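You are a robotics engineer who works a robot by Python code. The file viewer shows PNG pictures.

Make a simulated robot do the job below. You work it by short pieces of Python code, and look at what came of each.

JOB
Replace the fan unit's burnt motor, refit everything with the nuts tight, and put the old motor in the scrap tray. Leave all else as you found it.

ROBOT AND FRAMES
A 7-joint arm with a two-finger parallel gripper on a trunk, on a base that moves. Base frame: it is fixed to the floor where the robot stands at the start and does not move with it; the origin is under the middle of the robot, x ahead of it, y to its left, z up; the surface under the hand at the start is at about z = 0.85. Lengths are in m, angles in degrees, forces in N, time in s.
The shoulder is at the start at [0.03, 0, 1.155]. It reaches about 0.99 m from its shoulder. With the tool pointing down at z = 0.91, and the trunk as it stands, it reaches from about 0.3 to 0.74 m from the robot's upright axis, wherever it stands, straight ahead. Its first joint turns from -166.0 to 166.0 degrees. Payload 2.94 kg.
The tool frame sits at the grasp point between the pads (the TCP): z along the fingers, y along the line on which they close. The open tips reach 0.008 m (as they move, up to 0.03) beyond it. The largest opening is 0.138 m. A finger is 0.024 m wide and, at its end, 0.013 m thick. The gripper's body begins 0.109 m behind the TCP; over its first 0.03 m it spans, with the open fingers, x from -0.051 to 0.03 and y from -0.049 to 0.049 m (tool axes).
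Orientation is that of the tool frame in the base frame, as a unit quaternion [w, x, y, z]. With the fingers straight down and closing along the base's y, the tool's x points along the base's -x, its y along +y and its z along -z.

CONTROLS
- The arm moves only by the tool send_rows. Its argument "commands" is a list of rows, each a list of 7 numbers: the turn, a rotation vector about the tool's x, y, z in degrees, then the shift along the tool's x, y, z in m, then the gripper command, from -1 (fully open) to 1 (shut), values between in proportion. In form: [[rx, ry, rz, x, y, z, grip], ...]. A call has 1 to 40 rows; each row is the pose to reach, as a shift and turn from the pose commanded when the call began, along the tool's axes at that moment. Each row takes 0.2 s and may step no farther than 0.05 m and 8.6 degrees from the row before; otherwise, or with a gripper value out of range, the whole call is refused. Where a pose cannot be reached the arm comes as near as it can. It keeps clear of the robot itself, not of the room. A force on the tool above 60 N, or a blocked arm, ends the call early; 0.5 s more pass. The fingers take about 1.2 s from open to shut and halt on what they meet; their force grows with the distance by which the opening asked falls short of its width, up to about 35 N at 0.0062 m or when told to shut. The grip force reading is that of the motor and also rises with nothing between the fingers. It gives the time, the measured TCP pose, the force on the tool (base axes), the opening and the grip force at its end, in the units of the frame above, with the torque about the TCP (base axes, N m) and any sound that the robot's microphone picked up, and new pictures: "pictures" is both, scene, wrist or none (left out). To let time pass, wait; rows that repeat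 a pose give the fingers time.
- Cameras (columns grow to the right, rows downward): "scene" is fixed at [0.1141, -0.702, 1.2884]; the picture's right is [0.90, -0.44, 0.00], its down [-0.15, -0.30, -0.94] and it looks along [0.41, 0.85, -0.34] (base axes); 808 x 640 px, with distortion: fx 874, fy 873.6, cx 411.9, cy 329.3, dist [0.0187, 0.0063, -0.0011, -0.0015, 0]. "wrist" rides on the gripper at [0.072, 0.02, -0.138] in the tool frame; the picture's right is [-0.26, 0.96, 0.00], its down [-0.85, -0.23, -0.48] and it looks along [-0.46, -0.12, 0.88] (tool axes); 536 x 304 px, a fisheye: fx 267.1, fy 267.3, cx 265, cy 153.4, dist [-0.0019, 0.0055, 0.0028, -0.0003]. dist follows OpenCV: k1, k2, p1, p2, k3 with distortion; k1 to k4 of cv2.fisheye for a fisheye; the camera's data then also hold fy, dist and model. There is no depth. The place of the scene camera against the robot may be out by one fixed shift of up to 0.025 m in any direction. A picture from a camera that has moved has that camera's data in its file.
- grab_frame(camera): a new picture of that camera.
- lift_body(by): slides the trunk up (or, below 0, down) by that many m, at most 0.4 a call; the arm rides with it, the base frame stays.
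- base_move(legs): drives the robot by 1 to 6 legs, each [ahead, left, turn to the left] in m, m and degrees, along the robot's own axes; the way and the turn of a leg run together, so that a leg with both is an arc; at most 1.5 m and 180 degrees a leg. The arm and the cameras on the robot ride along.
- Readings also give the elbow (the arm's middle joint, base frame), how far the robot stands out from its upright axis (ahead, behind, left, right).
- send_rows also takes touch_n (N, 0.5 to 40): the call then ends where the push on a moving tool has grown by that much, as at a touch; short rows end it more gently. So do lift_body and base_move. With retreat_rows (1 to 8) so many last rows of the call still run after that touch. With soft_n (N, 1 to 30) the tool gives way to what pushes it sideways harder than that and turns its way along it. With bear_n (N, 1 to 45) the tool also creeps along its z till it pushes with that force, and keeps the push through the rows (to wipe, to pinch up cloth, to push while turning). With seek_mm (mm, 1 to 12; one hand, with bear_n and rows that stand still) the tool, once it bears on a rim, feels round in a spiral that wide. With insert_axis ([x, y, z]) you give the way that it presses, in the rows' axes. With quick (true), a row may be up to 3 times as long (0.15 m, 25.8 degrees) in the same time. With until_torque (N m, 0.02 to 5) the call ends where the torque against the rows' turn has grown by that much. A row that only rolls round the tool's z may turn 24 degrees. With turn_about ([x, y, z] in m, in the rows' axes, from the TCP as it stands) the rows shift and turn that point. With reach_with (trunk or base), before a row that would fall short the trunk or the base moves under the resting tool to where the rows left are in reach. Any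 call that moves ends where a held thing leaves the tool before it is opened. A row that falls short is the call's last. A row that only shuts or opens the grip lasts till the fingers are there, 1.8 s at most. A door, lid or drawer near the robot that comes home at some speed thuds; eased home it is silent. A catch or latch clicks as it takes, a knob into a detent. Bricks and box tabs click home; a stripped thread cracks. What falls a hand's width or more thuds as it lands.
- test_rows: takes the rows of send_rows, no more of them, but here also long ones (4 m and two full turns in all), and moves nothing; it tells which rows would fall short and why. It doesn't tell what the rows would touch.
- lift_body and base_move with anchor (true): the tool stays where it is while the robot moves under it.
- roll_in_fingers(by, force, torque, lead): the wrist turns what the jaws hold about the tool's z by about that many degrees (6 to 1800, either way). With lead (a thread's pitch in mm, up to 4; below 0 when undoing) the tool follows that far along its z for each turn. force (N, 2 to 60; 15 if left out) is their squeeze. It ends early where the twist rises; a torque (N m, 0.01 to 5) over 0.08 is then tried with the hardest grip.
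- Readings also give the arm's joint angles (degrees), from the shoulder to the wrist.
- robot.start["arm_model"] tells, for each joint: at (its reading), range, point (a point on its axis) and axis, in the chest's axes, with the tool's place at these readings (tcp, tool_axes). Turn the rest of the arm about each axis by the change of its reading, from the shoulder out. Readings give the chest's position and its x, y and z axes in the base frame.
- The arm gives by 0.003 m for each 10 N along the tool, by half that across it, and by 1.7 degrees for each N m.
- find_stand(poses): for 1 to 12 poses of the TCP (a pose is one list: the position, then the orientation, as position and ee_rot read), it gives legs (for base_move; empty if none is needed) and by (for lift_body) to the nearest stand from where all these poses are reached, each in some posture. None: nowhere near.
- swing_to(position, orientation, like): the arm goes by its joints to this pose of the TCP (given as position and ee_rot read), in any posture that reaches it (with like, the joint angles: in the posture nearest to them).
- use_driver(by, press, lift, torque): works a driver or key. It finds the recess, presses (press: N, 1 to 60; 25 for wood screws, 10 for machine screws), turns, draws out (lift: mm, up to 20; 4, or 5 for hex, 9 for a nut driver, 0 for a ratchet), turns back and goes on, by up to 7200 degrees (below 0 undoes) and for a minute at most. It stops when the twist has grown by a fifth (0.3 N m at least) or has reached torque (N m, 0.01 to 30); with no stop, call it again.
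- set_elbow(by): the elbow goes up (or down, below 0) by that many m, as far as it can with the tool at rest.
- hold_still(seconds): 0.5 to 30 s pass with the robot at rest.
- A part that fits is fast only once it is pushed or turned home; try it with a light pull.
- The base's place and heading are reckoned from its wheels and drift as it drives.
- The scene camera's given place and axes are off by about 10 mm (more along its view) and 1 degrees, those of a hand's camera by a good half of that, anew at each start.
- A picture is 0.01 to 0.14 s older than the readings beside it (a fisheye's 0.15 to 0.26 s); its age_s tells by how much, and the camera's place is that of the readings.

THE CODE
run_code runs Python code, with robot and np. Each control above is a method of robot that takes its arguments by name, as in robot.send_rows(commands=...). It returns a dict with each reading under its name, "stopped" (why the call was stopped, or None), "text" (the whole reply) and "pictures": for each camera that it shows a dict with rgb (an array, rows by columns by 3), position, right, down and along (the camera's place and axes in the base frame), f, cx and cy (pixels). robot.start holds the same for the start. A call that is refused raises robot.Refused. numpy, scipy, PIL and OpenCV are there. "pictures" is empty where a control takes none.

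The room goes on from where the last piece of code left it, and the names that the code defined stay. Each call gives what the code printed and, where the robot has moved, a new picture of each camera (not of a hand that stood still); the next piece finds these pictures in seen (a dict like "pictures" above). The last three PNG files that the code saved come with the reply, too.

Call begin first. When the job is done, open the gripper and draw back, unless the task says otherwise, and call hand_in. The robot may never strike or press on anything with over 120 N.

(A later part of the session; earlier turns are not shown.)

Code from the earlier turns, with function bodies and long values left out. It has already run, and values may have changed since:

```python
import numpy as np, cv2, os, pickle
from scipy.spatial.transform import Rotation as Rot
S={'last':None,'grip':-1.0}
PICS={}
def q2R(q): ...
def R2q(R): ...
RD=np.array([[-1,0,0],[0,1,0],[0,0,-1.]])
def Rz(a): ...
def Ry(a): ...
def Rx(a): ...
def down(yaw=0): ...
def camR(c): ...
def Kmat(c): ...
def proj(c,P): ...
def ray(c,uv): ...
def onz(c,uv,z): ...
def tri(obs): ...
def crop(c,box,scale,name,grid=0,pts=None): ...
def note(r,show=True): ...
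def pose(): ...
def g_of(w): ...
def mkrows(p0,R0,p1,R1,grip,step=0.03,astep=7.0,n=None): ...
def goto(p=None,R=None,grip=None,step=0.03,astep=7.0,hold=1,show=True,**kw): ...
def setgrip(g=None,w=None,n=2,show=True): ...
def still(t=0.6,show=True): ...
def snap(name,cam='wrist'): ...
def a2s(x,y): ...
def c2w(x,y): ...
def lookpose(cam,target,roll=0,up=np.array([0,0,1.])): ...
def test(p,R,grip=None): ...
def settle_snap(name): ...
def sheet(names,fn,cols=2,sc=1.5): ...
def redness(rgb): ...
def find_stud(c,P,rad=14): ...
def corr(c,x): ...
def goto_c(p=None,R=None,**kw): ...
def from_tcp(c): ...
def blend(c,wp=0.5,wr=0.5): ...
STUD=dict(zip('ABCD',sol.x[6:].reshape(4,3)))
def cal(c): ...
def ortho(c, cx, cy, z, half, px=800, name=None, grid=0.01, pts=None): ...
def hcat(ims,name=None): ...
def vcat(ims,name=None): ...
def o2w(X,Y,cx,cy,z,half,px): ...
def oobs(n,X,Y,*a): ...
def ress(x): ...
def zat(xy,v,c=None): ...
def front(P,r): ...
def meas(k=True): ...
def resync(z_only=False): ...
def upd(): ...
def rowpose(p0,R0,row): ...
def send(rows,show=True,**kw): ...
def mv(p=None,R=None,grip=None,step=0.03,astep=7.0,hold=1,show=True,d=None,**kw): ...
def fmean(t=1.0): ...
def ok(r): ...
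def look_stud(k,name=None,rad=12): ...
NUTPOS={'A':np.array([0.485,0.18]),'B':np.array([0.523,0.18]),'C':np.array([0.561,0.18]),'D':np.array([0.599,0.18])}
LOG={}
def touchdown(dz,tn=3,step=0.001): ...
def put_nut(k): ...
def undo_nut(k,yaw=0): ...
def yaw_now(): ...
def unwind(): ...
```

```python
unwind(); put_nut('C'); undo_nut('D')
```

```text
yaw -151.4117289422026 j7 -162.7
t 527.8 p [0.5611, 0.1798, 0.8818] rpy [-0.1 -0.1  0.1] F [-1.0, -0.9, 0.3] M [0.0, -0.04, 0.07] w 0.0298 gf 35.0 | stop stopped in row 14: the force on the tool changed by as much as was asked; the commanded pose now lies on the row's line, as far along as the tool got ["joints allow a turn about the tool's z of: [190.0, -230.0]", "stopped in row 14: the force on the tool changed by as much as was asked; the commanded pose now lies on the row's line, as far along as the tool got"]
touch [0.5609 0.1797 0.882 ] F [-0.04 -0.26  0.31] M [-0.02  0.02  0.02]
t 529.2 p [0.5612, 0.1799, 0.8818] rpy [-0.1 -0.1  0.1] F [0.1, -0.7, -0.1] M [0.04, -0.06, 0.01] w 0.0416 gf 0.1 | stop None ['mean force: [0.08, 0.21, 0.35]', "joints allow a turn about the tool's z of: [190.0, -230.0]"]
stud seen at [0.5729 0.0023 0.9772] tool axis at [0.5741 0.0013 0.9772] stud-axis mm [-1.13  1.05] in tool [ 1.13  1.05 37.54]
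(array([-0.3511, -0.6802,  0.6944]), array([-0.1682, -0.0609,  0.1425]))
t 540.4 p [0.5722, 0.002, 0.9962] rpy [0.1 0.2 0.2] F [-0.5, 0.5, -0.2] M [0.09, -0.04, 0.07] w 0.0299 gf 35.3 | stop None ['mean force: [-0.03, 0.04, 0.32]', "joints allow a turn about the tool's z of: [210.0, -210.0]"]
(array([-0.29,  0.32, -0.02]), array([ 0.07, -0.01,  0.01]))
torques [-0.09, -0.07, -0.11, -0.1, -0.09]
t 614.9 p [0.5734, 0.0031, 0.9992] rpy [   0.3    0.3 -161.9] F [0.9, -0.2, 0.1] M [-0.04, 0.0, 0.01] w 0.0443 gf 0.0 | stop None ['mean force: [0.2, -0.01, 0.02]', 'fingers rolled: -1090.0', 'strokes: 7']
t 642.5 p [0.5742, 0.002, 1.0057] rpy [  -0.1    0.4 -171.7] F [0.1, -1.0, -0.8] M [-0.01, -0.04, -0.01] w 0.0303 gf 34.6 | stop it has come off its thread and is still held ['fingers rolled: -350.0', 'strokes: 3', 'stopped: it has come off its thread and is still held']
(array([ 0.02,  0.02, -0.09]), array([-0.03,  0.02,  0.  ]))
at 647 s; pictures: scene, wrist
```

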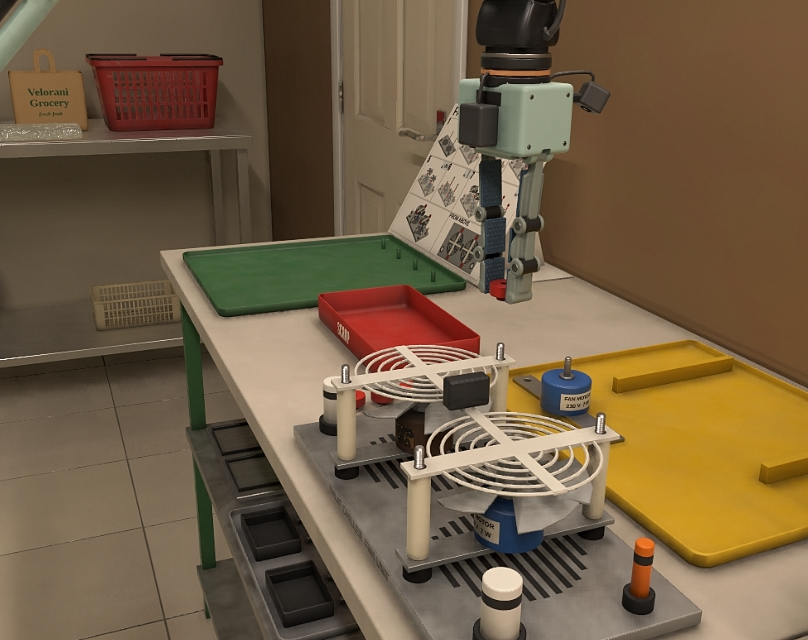

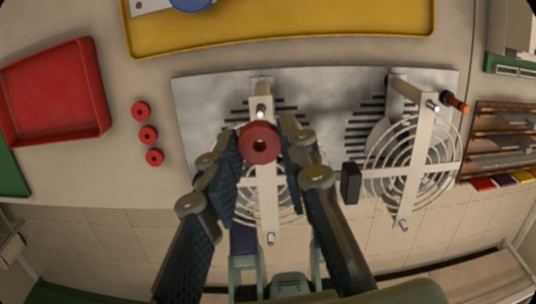

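```python
unwind(); put_nut('D')
ok(mv([0.599,0.18,1.06],down(0),grip=-1,show=False))
ok(mv([0.45,0.34,1.10],down(0),show=False)); upd(); snap('area')
ortho(cal('area'),0.52,0.36,0.85,0.26,900,'a.png',grid=0.04)
H=np.mean(list(STUD.values()),0); UY=-3.2
ok(mv([H[0],H[1],1.10],down(UY),grip=g_of(0.04),show=False)); upd(); snap('h1')
ok(mv([H[0],H[1],1.045],down(UY),show=False)); print(upd()); snap('h2'); c=snap('h2s','scene')
hcat([ortho(cal(n),H[0],H[1],0.992,0.04,500,pts=[H]) for n in ['h1','h2']]+[crop(c,(420,320,520,420),5,None,grid=10)],'b.png')
```

```text
yaw -171.77111037473634 j7 -168.1
t 660.3 p [0.5982, 0.1787, 0.8817] rpy [0.  0.3 0.2] F [0.4, 1.2, 0.5] M [-0.01, 0.04, -0.01] w 0.0303 gf 35.4 | stop stopped in row 13: the force on the tool changed by as much as was asked; the commanded pose now lies on the row's line, as far along as the tool got ["joints allow a turn about the tool's z of: [180.0, -220.0]", "stopped in row 13: the force on the tool changed by as much as was asked; the commanded pose now lies on the row's line, as far along as the tool got"]
touch [0.5986 0.1789 0.882 ] F [ 0.01 -0.23  0.42] M [ 0.    0.01 -0.01]
t 661.6 p [0.5982, 0.1787, 0.8817] rpy [0.  0.3 0.2] F [-0.3, -0.6, -0.2] M [0.02, -0.01, 0.01] w 0.0416 gf 0.1 | stop None ['mean force: [-0.21, -0.07, 0.01]', "joints allow a turn about the tool's z of: [180.0, -220.0]"]
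(array([ 0.2034,  1.1066, -1.4536]), array([-0.0981,  0.2144,  0.2061]))
at 673 s; pictures: scene, wrist, a.png, b.png
```

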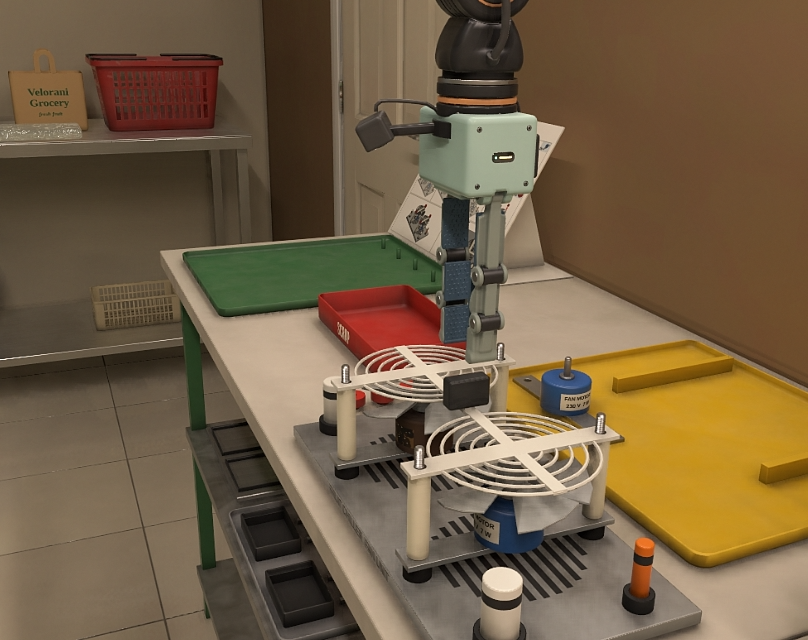

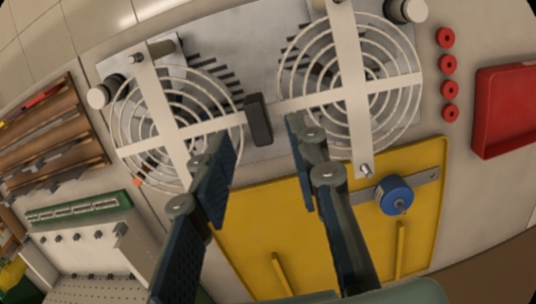

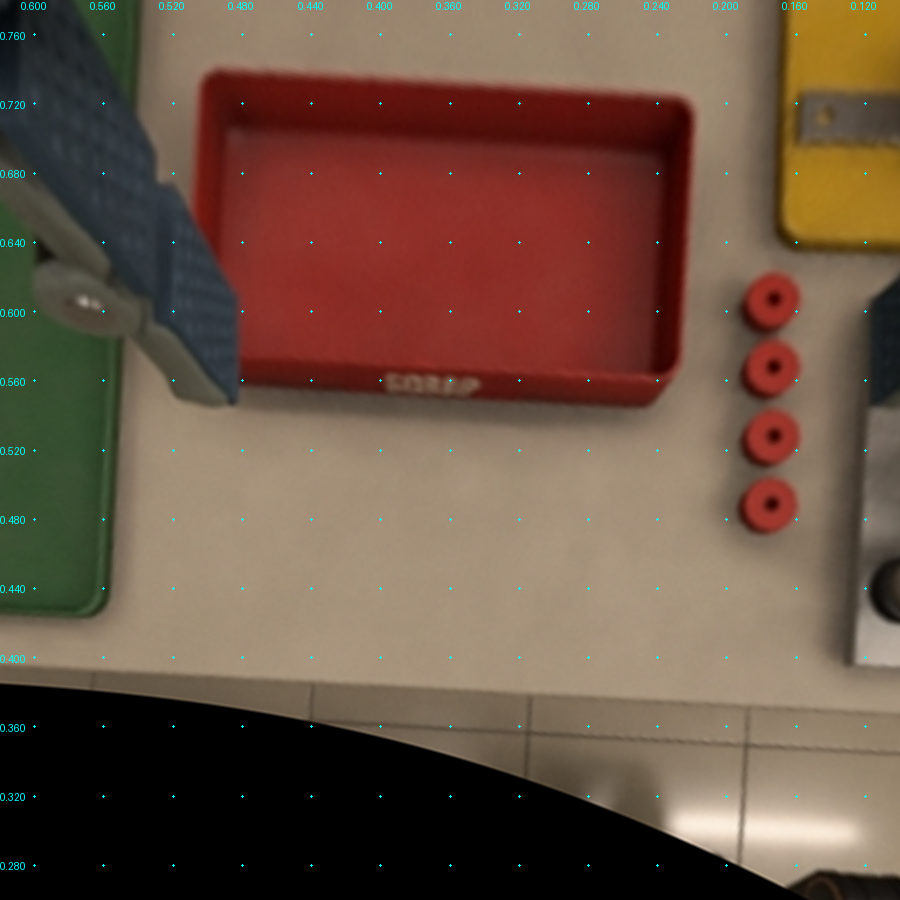

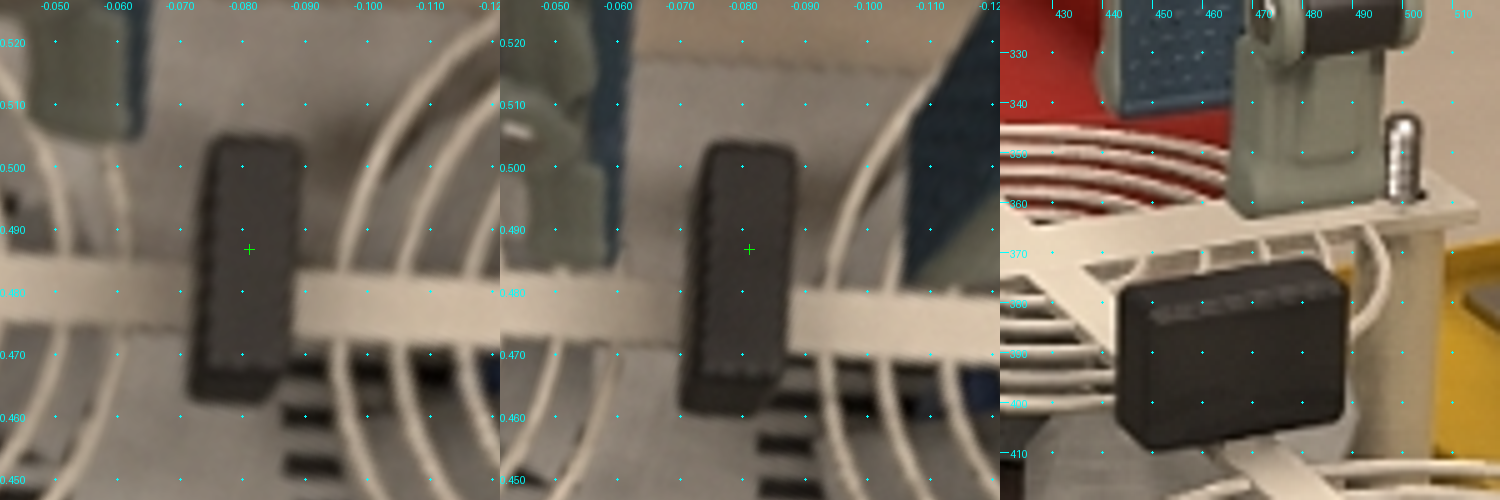

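```python
ok(mv([H[0],H[1],0.998],down(UY),step=0.008,touch_n=4,show=False)); print(upd())
setgrip(w=0.02,show=False); setgrip(g=1.0,n=3); print(fmean()); LOG['gguard']=meas(); print(LOG['gguard'][0])
snap('g0'); snap('g0s','scene')
for i in range(4):
    r=mv(d=[0,0,0.005],step=0.002,touch_n=8,show=False); print(fmean(0.5),pose()[0])
    if r['stopped']: break
snap('g1'); snap('g1s','scene')
```

```text
(array([ 1.1884, -0.9362, -1.0106]), array([-0.17  ,  0.1115, -0.2361]))
t 678.0 p [0.4876, -0.0823, 0.9972] rpy [-0.1  0.2 -3.2] F [-0.4, 0.4, 0.3] M [0.0, -0.01, 0.07] w 0.0162 gf 34.7 | stop None ['mean force: [-0.05, -0.03, -0.04]', "joints allow a turn about the tool's z of: [230.0, -210.0]"]
(array([-0.06,  0.16, -0.22]), array([0.01, 0.03, 0.04]))
[ 0.4879 -0.0821  0.997 ]
(array([-0.07, -0.23, -2.19]), array([0.02, 0.  , 0.01])) [ 0.4863 -0.0819  1.003 ]
(array([-0.22, -0.02, -2.36]), array([-0.01,  0.01,  0.01])) [ 0.4853 -0.082   1.0079]
(array([-0.3 , -0.39, -1.83]), array([-0.01, -0.02,  0.02])) [ 0.4895 -0.0829  1.0135]
(array([ 0.2 ,  0.09, -1.67]), array([-0.01,  0.03,  0.01])) [ 0.4864 -0.0815  1.0166]
at 685 s; pictures: scene, wrist
```

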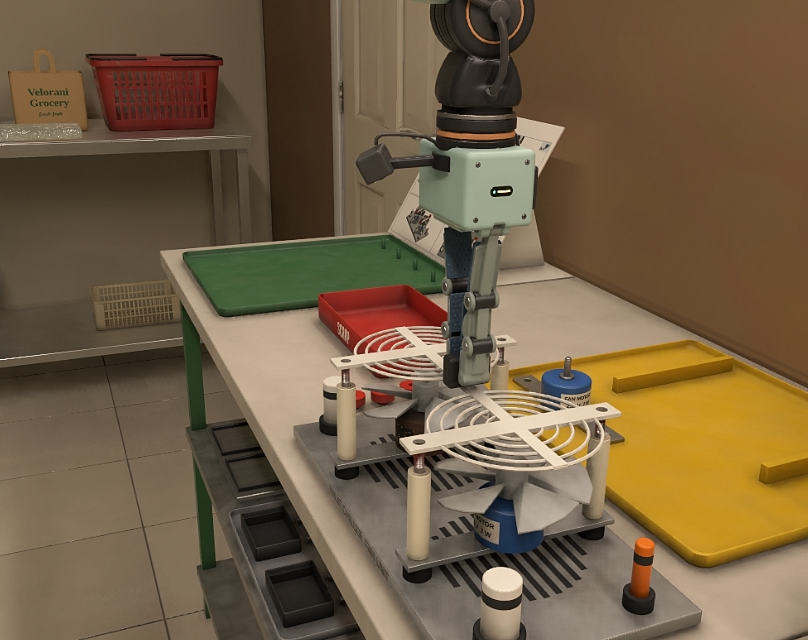

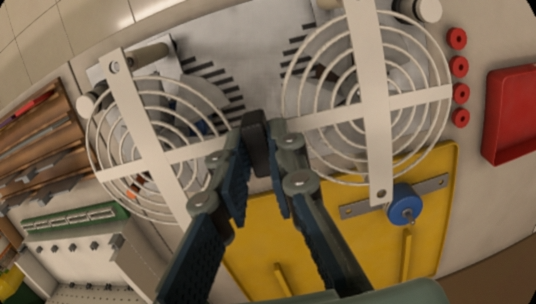

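```python
ok(mv(d=[0,0,0.025],step=0.008,show=False)); snap('g2'); snap('g2s','scene')
GP=np.array([0.448,0.375])
ok(mv([GP[0],GP[1],1.045],down(UY),step=0.02,show=False)); print(upd())
ok(mv([GP[0],GP[1],0.94],down(UY),step=0.015,touch_n=3,show=False)); print(upd()); snap('g3')
ortho(cal('g3'),GP[0]+0.04,GP[1],0.905,0.2,900,'a.png',grid=0.04)
```

```text
(array([-0.8103, -0.4717,  1.6555]), array([ 0.2406, -0.0101, -0.3417]))
(array([ 0.4459, -0.7128,  0.1507]), array([ 0.1751, -0.0242, -0.2885]))
at 698 s; pictures: scene, wrist, a.png
```

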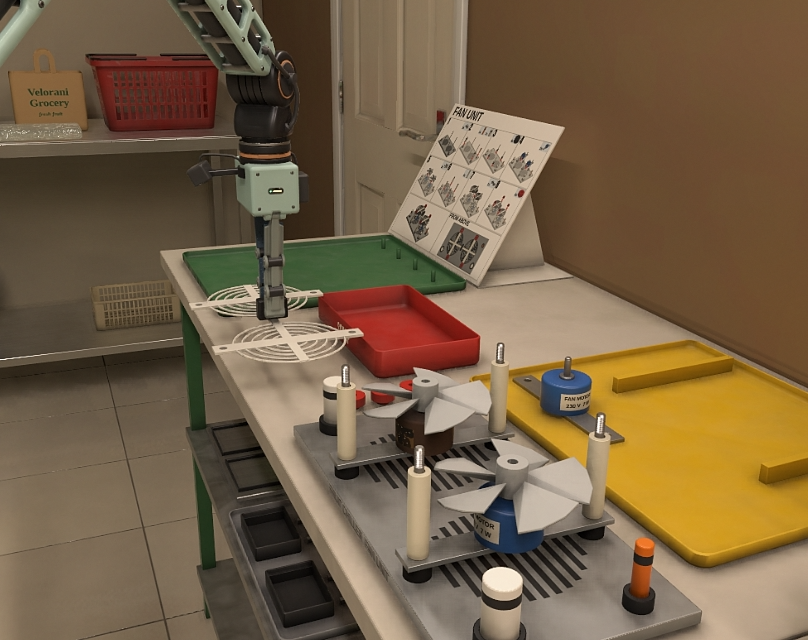

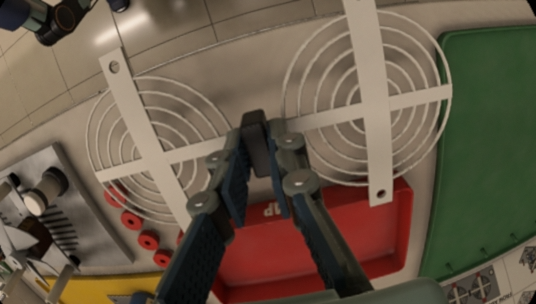

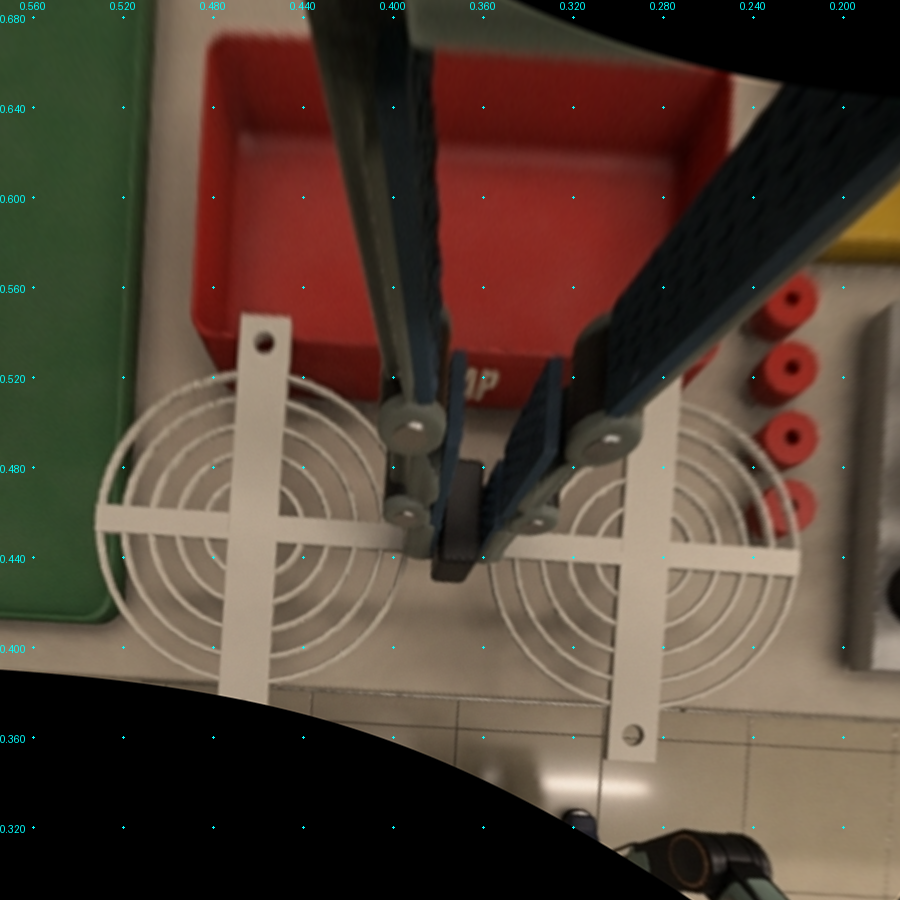

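```python
GP=np.array([0.444,0.375])
ok(mv([GP[0],GP[1],0.935],down(UY),step=0.004,show=False))
ok(mv([GP[0],GP[1],0.897],down(UY),step=0.003,touch_n=2,show=False)); print(upd())
hit,pm=touchdown(0.016,2.5); LOG['putguard']=(S['cp'].copy(),pm)
snap('g4')
if hit and pm[2]<0.891:
    setgrip(w=0.036); ok(mv(d=[0,0,0.05],step=0.012,show=False)); snap('g5')
```

```text
(array([0.3058, 0.4358, 1.1951]), array([ 0.1205, -0.0366,  0.1484]))
t 704.5 p [0.4437, 0.3749, 0.8883] rpy [-0.1 -0.  -3. ] F [0.3, 0.1, -0.6] M [-0.08, -0.1, 0.0] w 0.0162 gf 34.8 | stop stopped in row 11: the force on the tool changed by as much as was asked; the commanded pose now lies on the row's line, as far along as the tool got ["joints allow a turn about the tool's z of: [160.0, -260.0]", "stopped in row 11: the force on the tool changed by as much as was asked; the commanded pose now lies on the row's line, as far along as the tool got"]
touch [0.4439 0.3745 0.8885] F [-0.05 -0.16 -0.33] M [0.06 0.09 0.  ]
t 706.1 p [0.4438, 0.3749, 0.8882] rpy [-0.1 -0.  -3. ] F [-0.2, 0.7, -0.8] M [0.0, 0.0, 0.04] w 0.0363 gf 0.4 | stop None ['mean force: [0.31, -0.48, -0.07]', "joints allow a turn about the tool's z of: [160.0, -260.0]"]
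at 708 s; pictures: scene, wrist
```

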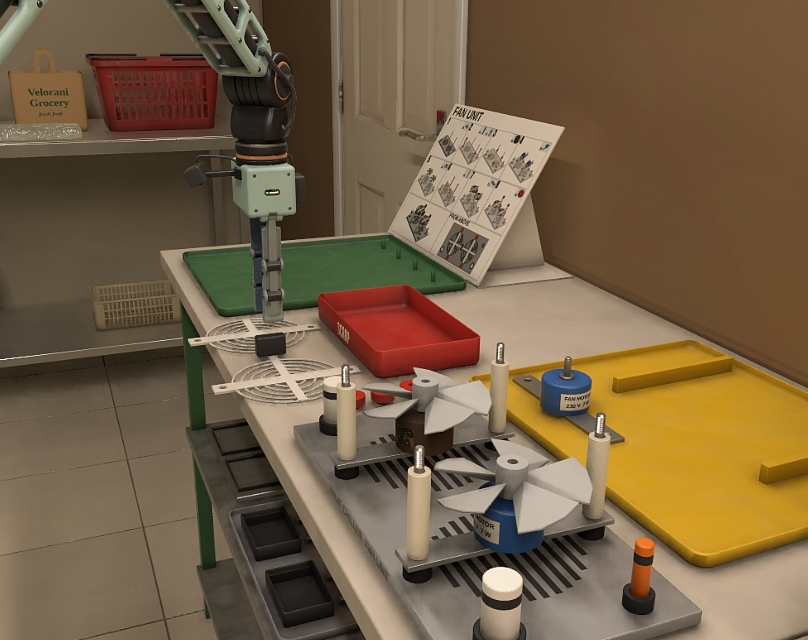

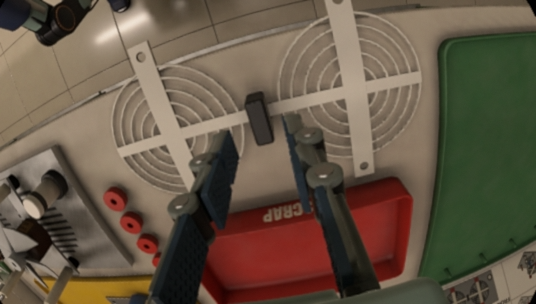

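```python
ok(mv([GP[0],GP[1],1.06],down(UY),show=False))
F=(STUD['C']+STUD['D'])/2
ok(mv([F[0],F[1],1.06],down(UY),grip=g_of(0.06),show=False)); upd(); snap('f1')
ok(mv([F[0]+0.05,F[1],1.03],down(UY),show=False)); upd(); snap('f2')
ok(mv([F[0],F[1]-0.04,1.03],down(UY),show=False)); upd(); snap('f3')
ok(mv([F[0],F[1]+0.04,1.03],down(UY),show=False)); upd(); snap('f4')
ok(mv([F[0],F[1]+0.04,1.10],down(UY),show=False)); c=snap('f5s','scene')
crop(c,(320,330,640,570),5,'a.png',grid=20)
vcat([hcat([ortho(cal(n),F[0],F[1],0.945,0.1,700,grid=0.02,pts=[F,STUD['C'],STUD['D']]) for n in ns]) for ns in (['f1','f2'],['f3','f4'])],'b.png')
```

```text
at 718 s; pictures: scene, wrist, a.png, b.png
```

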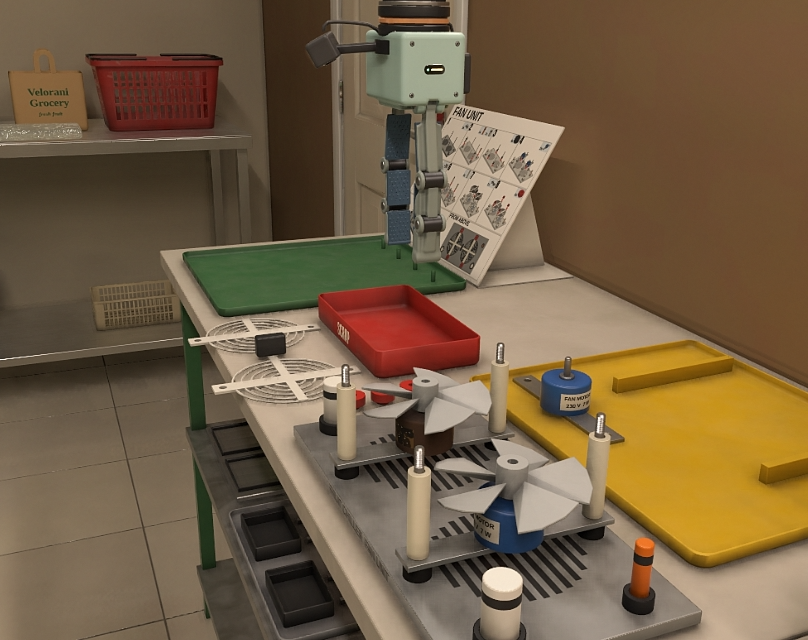

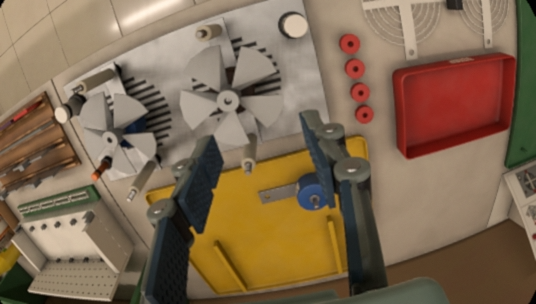

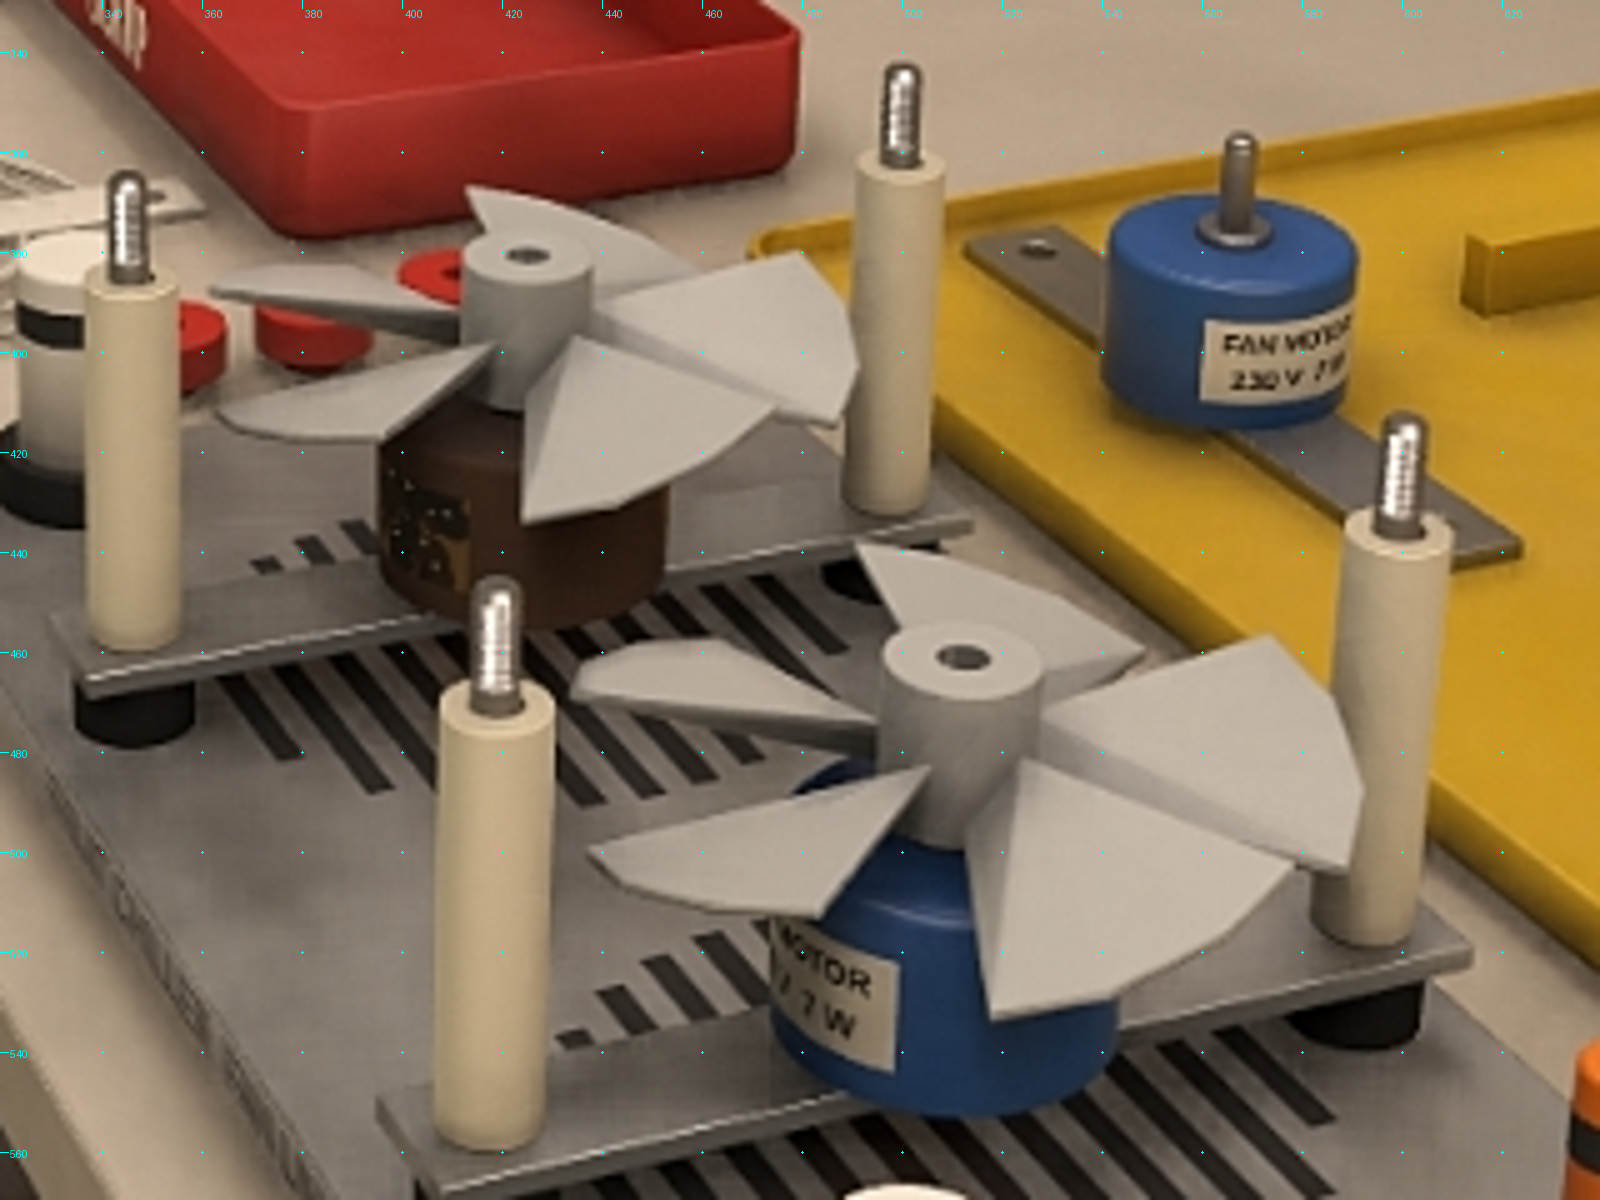

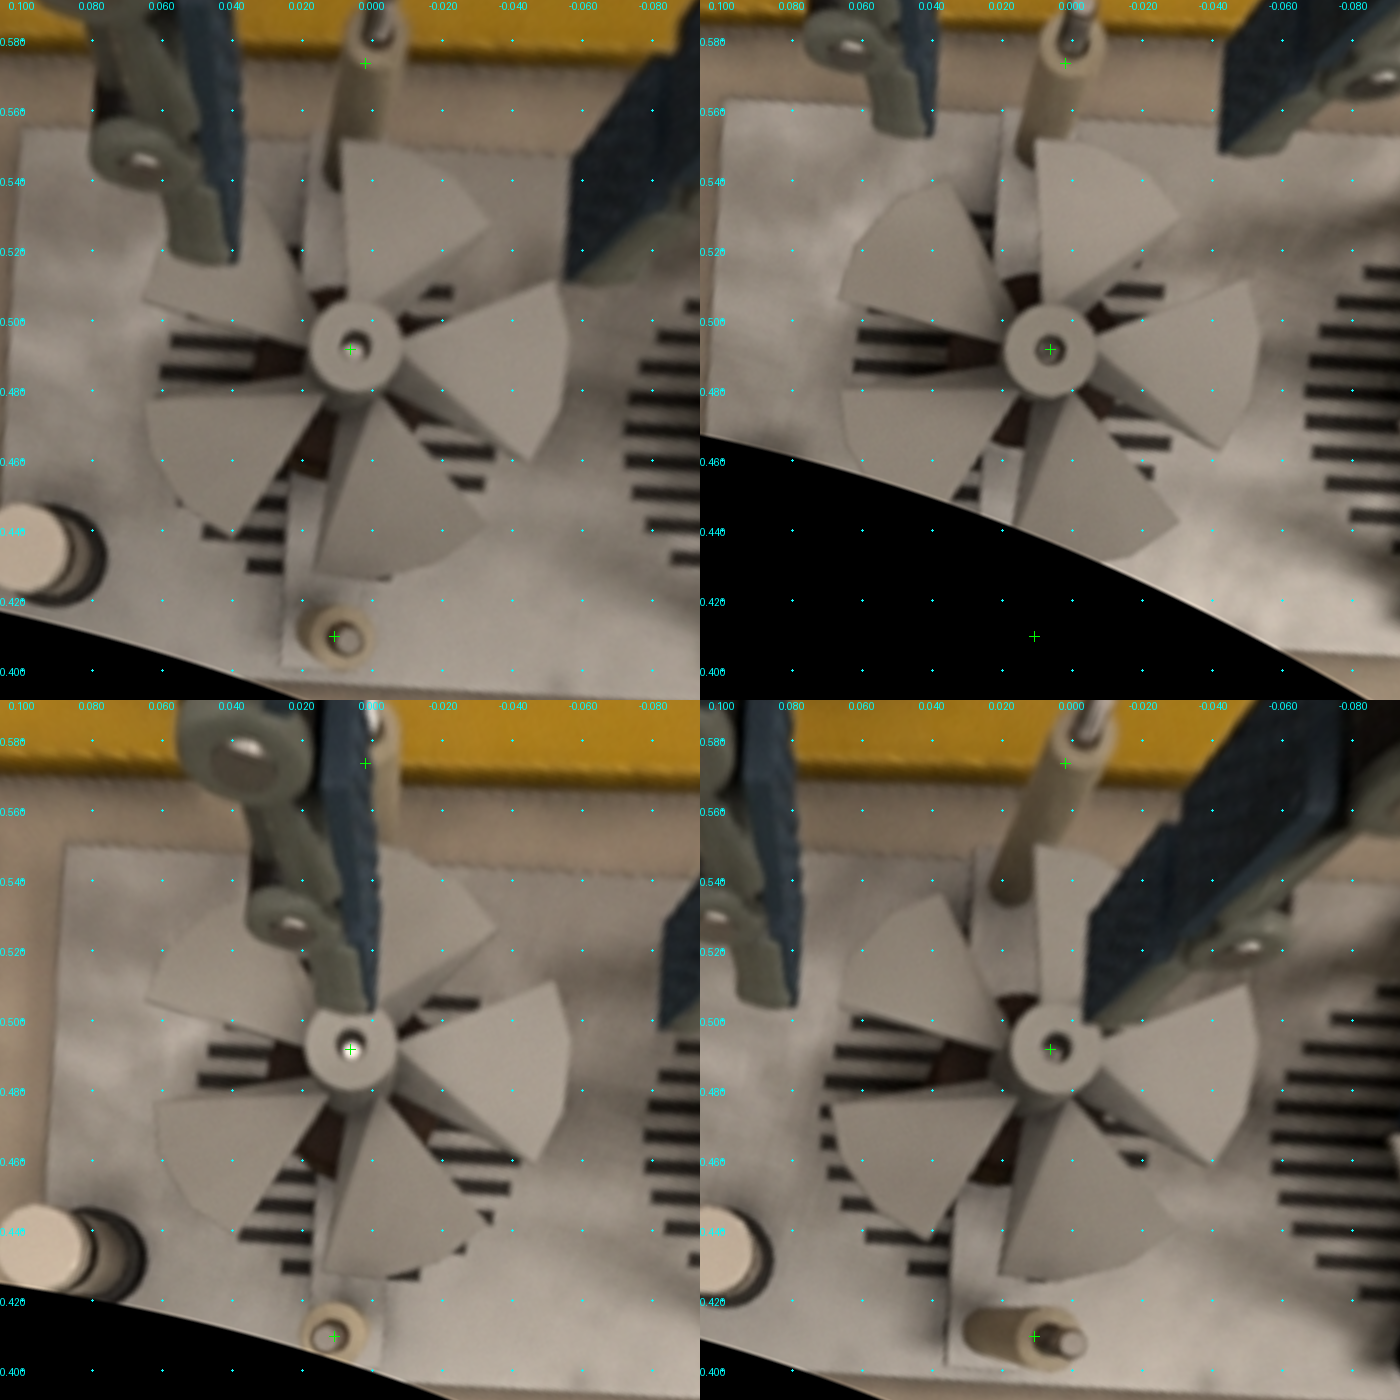

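```python
SPPOS={'C':np.array([0.705,-0.062]),'D':np.array([0.662,-0.062])}
def take_spacer(k):
    P=STUD[k]
    ok(mv([P[0],P[1],1.06],down(UY),grip=g_of(0.034),show=False)); upd()
    ok(mv([P[0],P[1],1.015],down(UY),step=0.015,show=False)); print(upd()); snap('sp0'+k)
    ok(mv([P[0],P[1],0.968],down(UY),step=0.005,touch_n=3,show=False)); print(upd())
    ok(mv([P[0],P[1],0.966],down(UY),step=0.002,show=False))
    setgrip(w=0.024,show=False); setgrip(g=1.0,n=3); print(fmean()); LOG['gsp'+k]=meas()[0]; print(LOG['gsp'+k]); snap('sp1'+k); snap('sp1s'+k,'scene')
    for i in range(6):
        r=ok(mv(d=[0,0,0.018],step=0.004,touch_n=6,show=False)); print(fmean(0.5),pose()[0])
    snap('sp2'+k); snap('sp2s'+k,'scene')
take_spacer('C')
hcat([crop(PICS[n],(300,220,400,480),4,None,grid=20) for n in ('sp1sC','sp2sC')]+[crop(PICS[n],(220,70,300,200),5,None,grid=10) for n in ('sp0C','sp1C')],'a.png')
```

```text
(array([ 0.1617, -2.3451, -0.349 ]), array([-0.0004, -0.0983, -0.1133]))
(array([-0.6079, -0.7086,  0.3371]), array([-0.0534, -0.1091, -0.1024]))
t 727.2 p [0.4101, 0.0114, 0.9652] rpy [ 0.  -0.1 -3.3] F [-0.9, -0.6, -0.4] M [-0.02, 0.0, -0.01] w 0.018 gf 34.5 | stop None ['mean force: [0.03, -0.19, -0.05]', "joints allow a turn about the tool's z of: [220.0, -230.0]"]
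(array([ 0.19, -0.26,  0.  ]), array([-0.02, -0.01,  0.  ]))
[0.4099 0.0118 0.9656]
(array([-1.25, -2.16, -0.4 ]), array([-0.03,  0.  , -0.02])) [0.4097 0.012  0.9841]
(array([-0.22, -0.06,  0.14]), array([0.  , 0.  , 0.01])) [0.4097 0.0114 1.0011]
(array([-0.75, -0.48, -0.19]), array([-0.01,  0.03,  0.02])) [0.4106 0.0109 1.0208]
(array([-0.75, -0.29, -0.15]), array([-0.02,  0.06,  0.02])) [0.4106 0.0107 1.0383]
(array([-1.67, -0.74, -0.53]), array([-0.08,  0.09,  0.  ])) [0.4098 0.0115 1.0569]
(array([0.15, 0.24, 0.06]), array([ 0.  , -0.02,  0.05])) [0.4097 0.0101 1.0735]
at 740 s; pictures: scene, wrist, a.png
```

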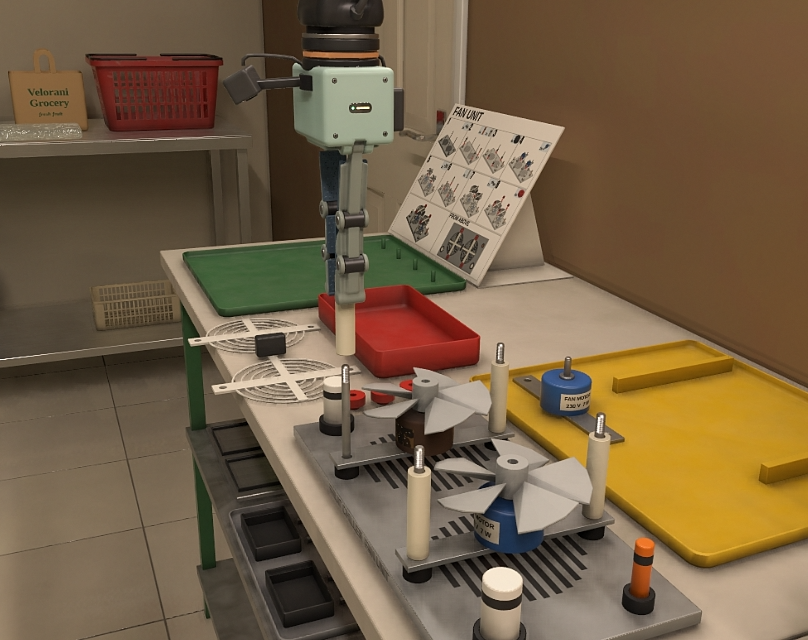

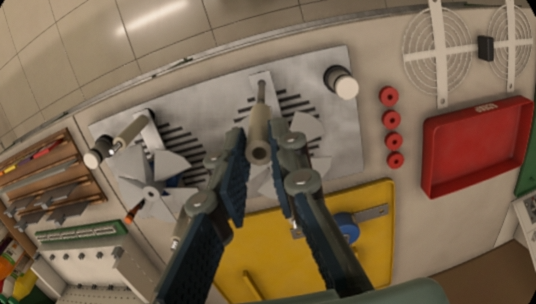

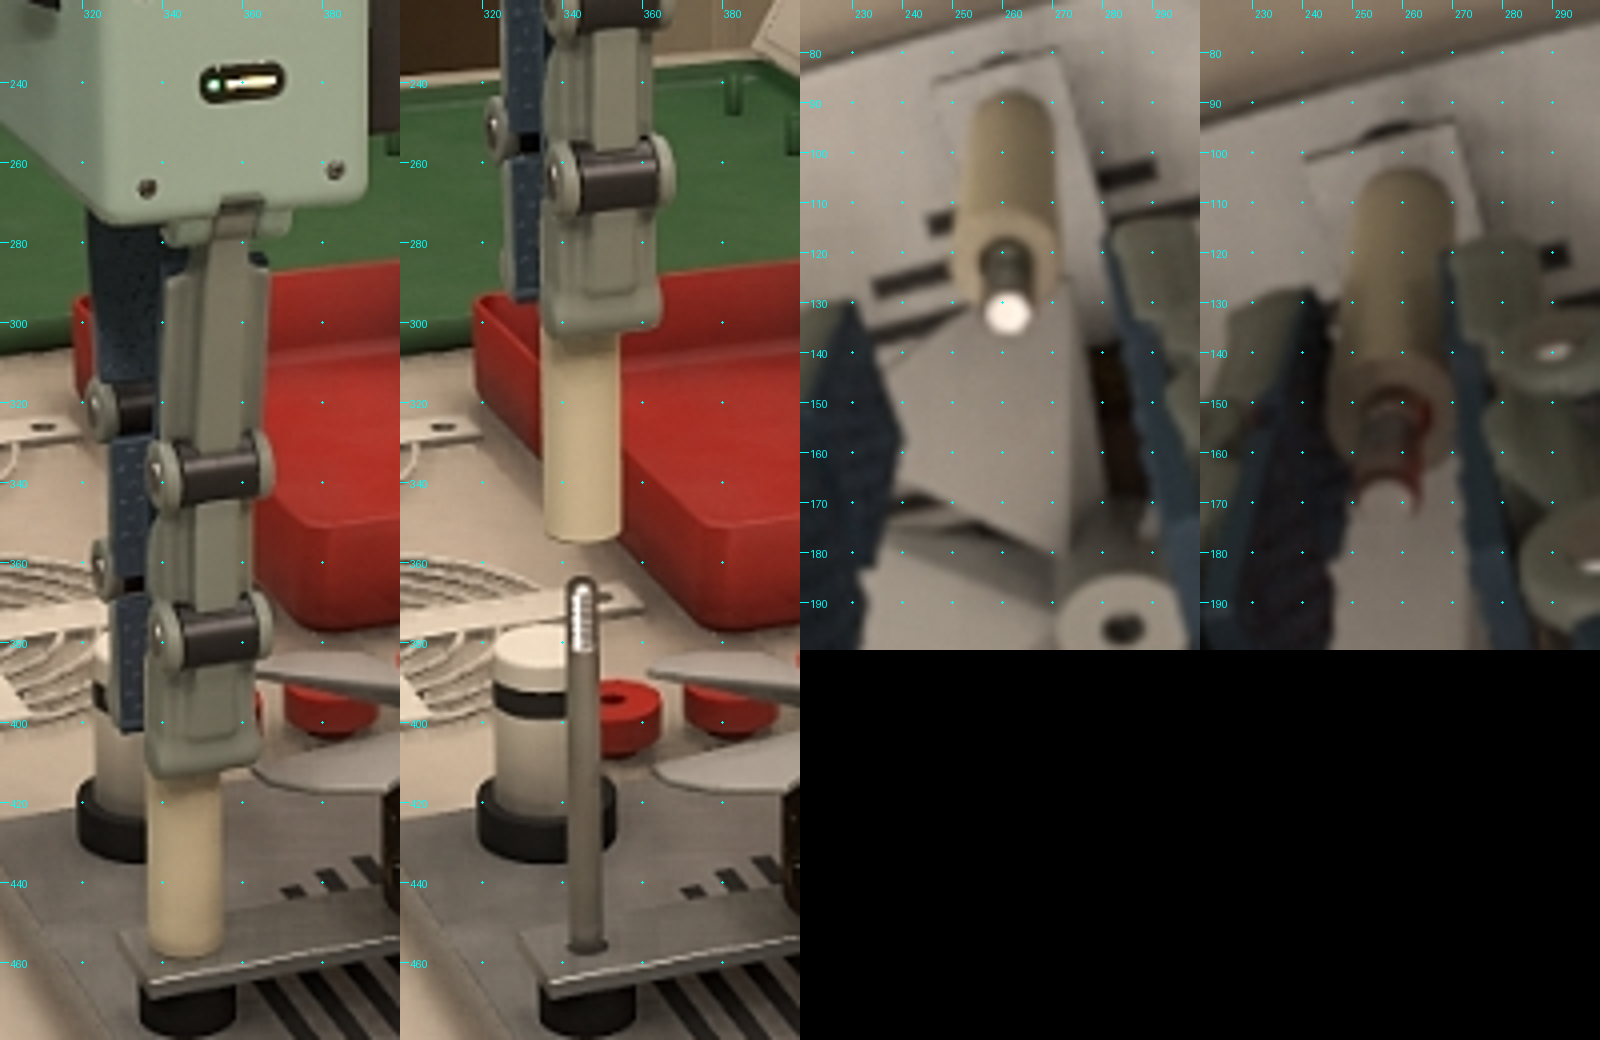

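```python
def put_spacer(k):
    x,y=SPPOS[k]
    ok(mv(d=[0,0,0.015],show=False))
    ok(mv([0.64,y,1.085],down(UY),step=0.02,show=False)); upd()
    ok(mv([x,y,1.04],down(UY),step=0.015,show=False)); upd()
    ok(mv([x,y,0.955],down(UY),step=0.015,show=False)); print(upd())
    ok(mv([x,y,0.952],down(UY),step=0.002,show=False))
    hit,pm=touchdown(0.02,2); assert hit
    LOG['putsp'+k]=(S['cp'].copy(),pm); snap('sp3'+k); snap('sp3s'+k,'scene')
    setgrip(w=0.021,show=False); setgrip(w=0.034); snap('sp4'+k); snap('sp4s'+k,'scene')
    ok(mv(d=[0,0,0.05],step=0.008,show=False)); snap('sp5'+k); snap('sp5s'+k,'scene')
put_spacer('C')
hcat([crop(PICS[n],(560,300,720,520),3.3,None,grid=20) for n in ('sp3sC','sp4sC','sp5sC')],'a.png')
```

```text
(array([ 0.588 ,  2.2276, -0.0928]), array([ 0.0109, -0.0671, -0.1293]))
t 753.6 p [0.7048, -0.0622, 0.9357] rpy [ 0.  -0.1 -3.3] F [-0.7, 0.4, 0.2] M [0.03, -0.01, 0.0] w 0.018 gf 34.7 | stop stopped in row 20: the force on the tool changed by as much as was asked; the commanded pose now lies on the row's line, as far along as the tool got ["joints allow a turn about the tool's z of: [190.0, -180.0]", "stopped in row 20: the force on the tool changed by as much as was asked; the commanded pose now lies on the row's line, as far along as the tool got"]
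touch [ 0.7049 -0.0623  0.9358] F [ 0.05 -0.1   0.37] M [ 0.   -0.01 -0.01]
t 755.7 p [0.7048, -0.0623, 0.9357] rpy [ 0.  -0.1 -3.3] F [0.5, -0.6, -0.6] M [0.01, 0.02, 0.0] w 0.0338 gf 0.2 | stop None ['mean force: [0.08, -0.27, -0.15]', "joints allow a turn about the tool's z of: [190.0, -180.0]"]
at 758 s; pictures: scene, wrist, a.png
```

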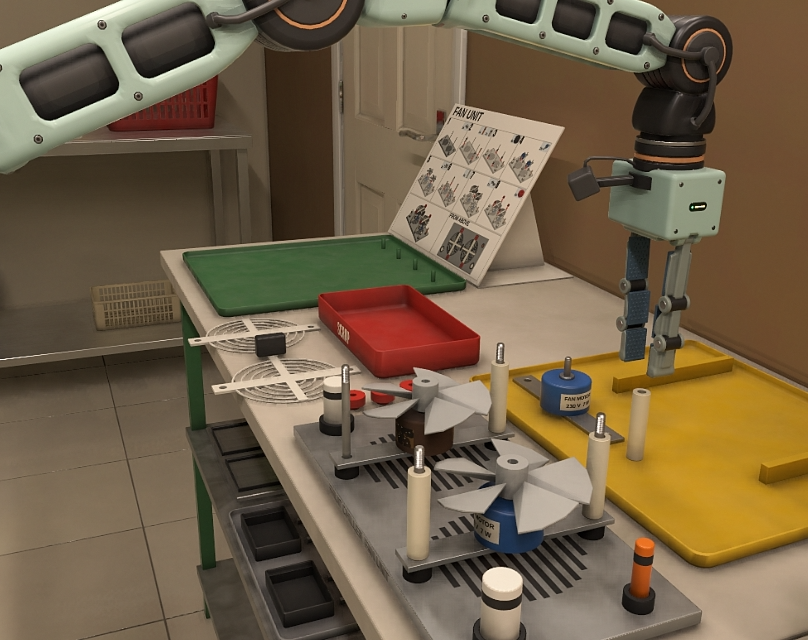

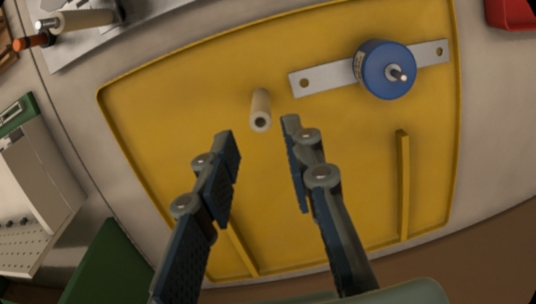

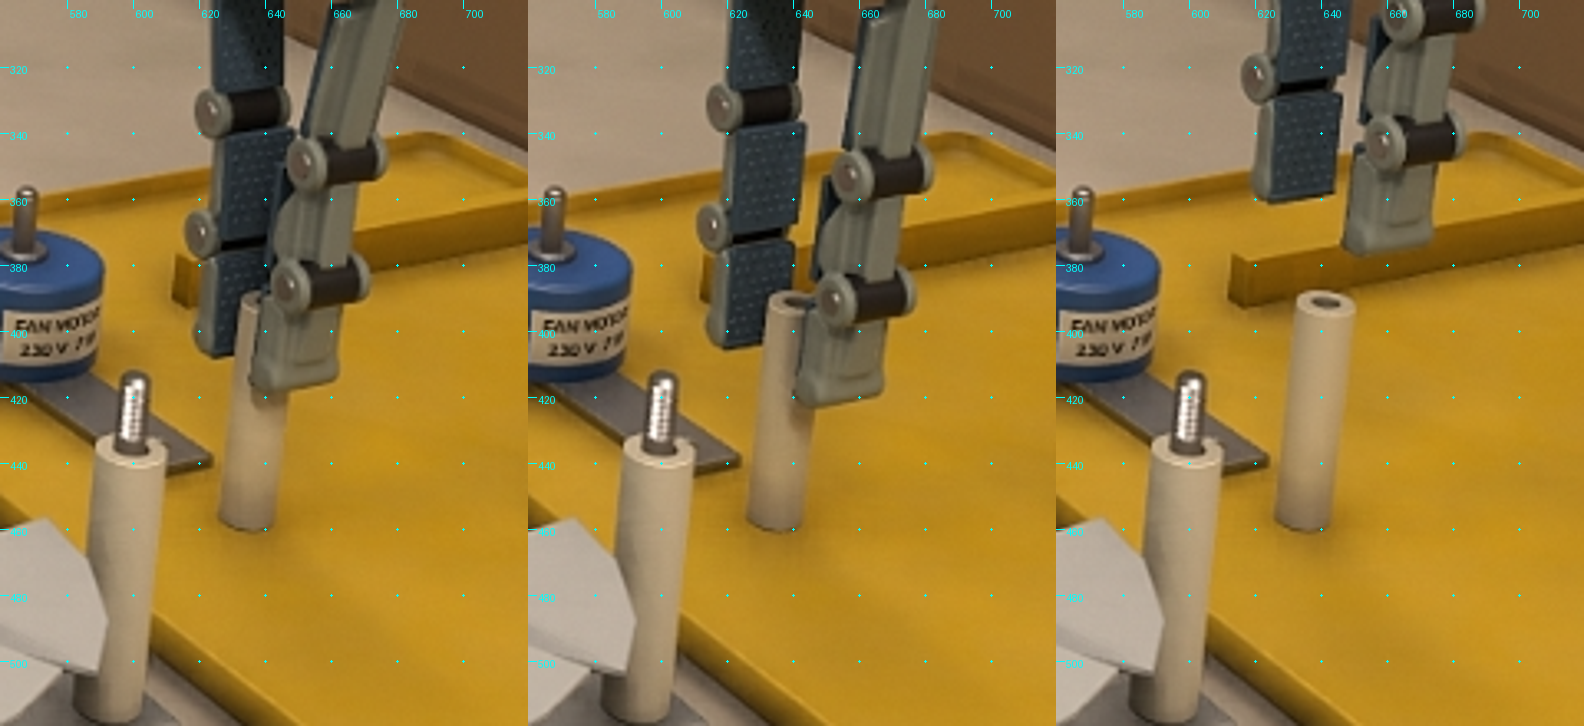

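```python
ok(mv([0.68,-0.062,1.06],down(UY),show=False))
take_spacer('D'); put_spacer('D')
hcat([crop(PICS[n],(450,220,550,480),4,None,grid=20) for n in ('sp1sD','sp2sD')]+[crop(PICS[n],(560,300,720,520),4,None,grid=20) for n in ('sp5sD',)],'a.png')
```

```text
(array([ 0.4548,  0.5151, -0.3183]), array([ 0.0155, -0.0883, -0.1217]))
(array([0.3393, 0.3871, 0.837 ]), array([ 0.036 , -0.0994, -0.1034]))
t 768.2 p [0.5739, 0.002, 0.9662] rpy [ 0.  -0.1 -3.3] F [-0.8, 0.6, -0.5] M [0.02, 0.0, 0.01] w 0.0179 gf 35.3 | stop None ['mean force: [0.0, 0.44, -0.04]', "joints allow a turn about the tool's z of: [210.0, -210.0]"]
(array([ 0.14,  1.39, -0.13]), array([ 0.04,  0.03, -0.06]))
[0.5735 0.001  0.9661]
(array([-0.04,  0.24, -0.39]), array([-0.01, -0.01,  0.02])) [0.5727 0.0007 0.9858]
(array([-0.5 , -0.17,  0.18]), array([-0.01, -0.01,  0.  ])) [0.5731 0.0013 1.002 ]
(array([ 0.25, -0.45, -0.2 ]), array([ 0.  ,  0.  , -0.02])) [0.5734 0.0014 1.0215]
(array([-0.25,  0.29, -0.1 ]), array([-0.01, -0.01, -0.01])) [0.5733 0.0017 1.0373]
(array([ 0.08,  0.14, -0.27]), array([0.04, 0.01, 0.  ])) [0.5744 0.0005 1.057 ]
(array([-0.44,  0.19, -0.4 ]), array([ 0.  , -0.04,  0.  ])) [0.5735 0.0023 1.0742]
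(array([ 0.171 , -0.6937, -0.9852]), array([0.0235, 0.1183, 0.3448]))
t 792.5 p [0.6624, -0.0605, 0.9358] rpy [-0.   0.1 -2.9] F [-0.1, 0.2, 0.1] M [0.05, -0.03, 0.01] w 0.0179 gf 35.2 | stop stopped in row 19: the force on the tool changed by as much as was asked; the commanded pose now lies on the row's line, as far along as the tool got ["joints allow a turn about the tool's z of: [200.0, -190.0]", "stopped in row 19: the force on the tool changed by as much as was asked; the commanded pose now lies on the row's line, as far along as the tool got"]
touch [ 0.6617 -0.061   0.9358] F [ 0.46 -0.21  0.2 ] M [0.02 0.02 0.01]
t 794.5 p [0.6622, -0.0609, 0.9358] rpy [-0.   0.1 -2.9] F [0.5, -0.1, -0.6] M [0.01, 0.03, 0.03] w 0.0338 gf 0.0 | stop None ['mean force: [0.04, -0.24, -0.03]', "joints allow a turn about the tool's z of: [200.0, -190.0]"]
at 796 s; pictures: scene, wrist, a.png
```

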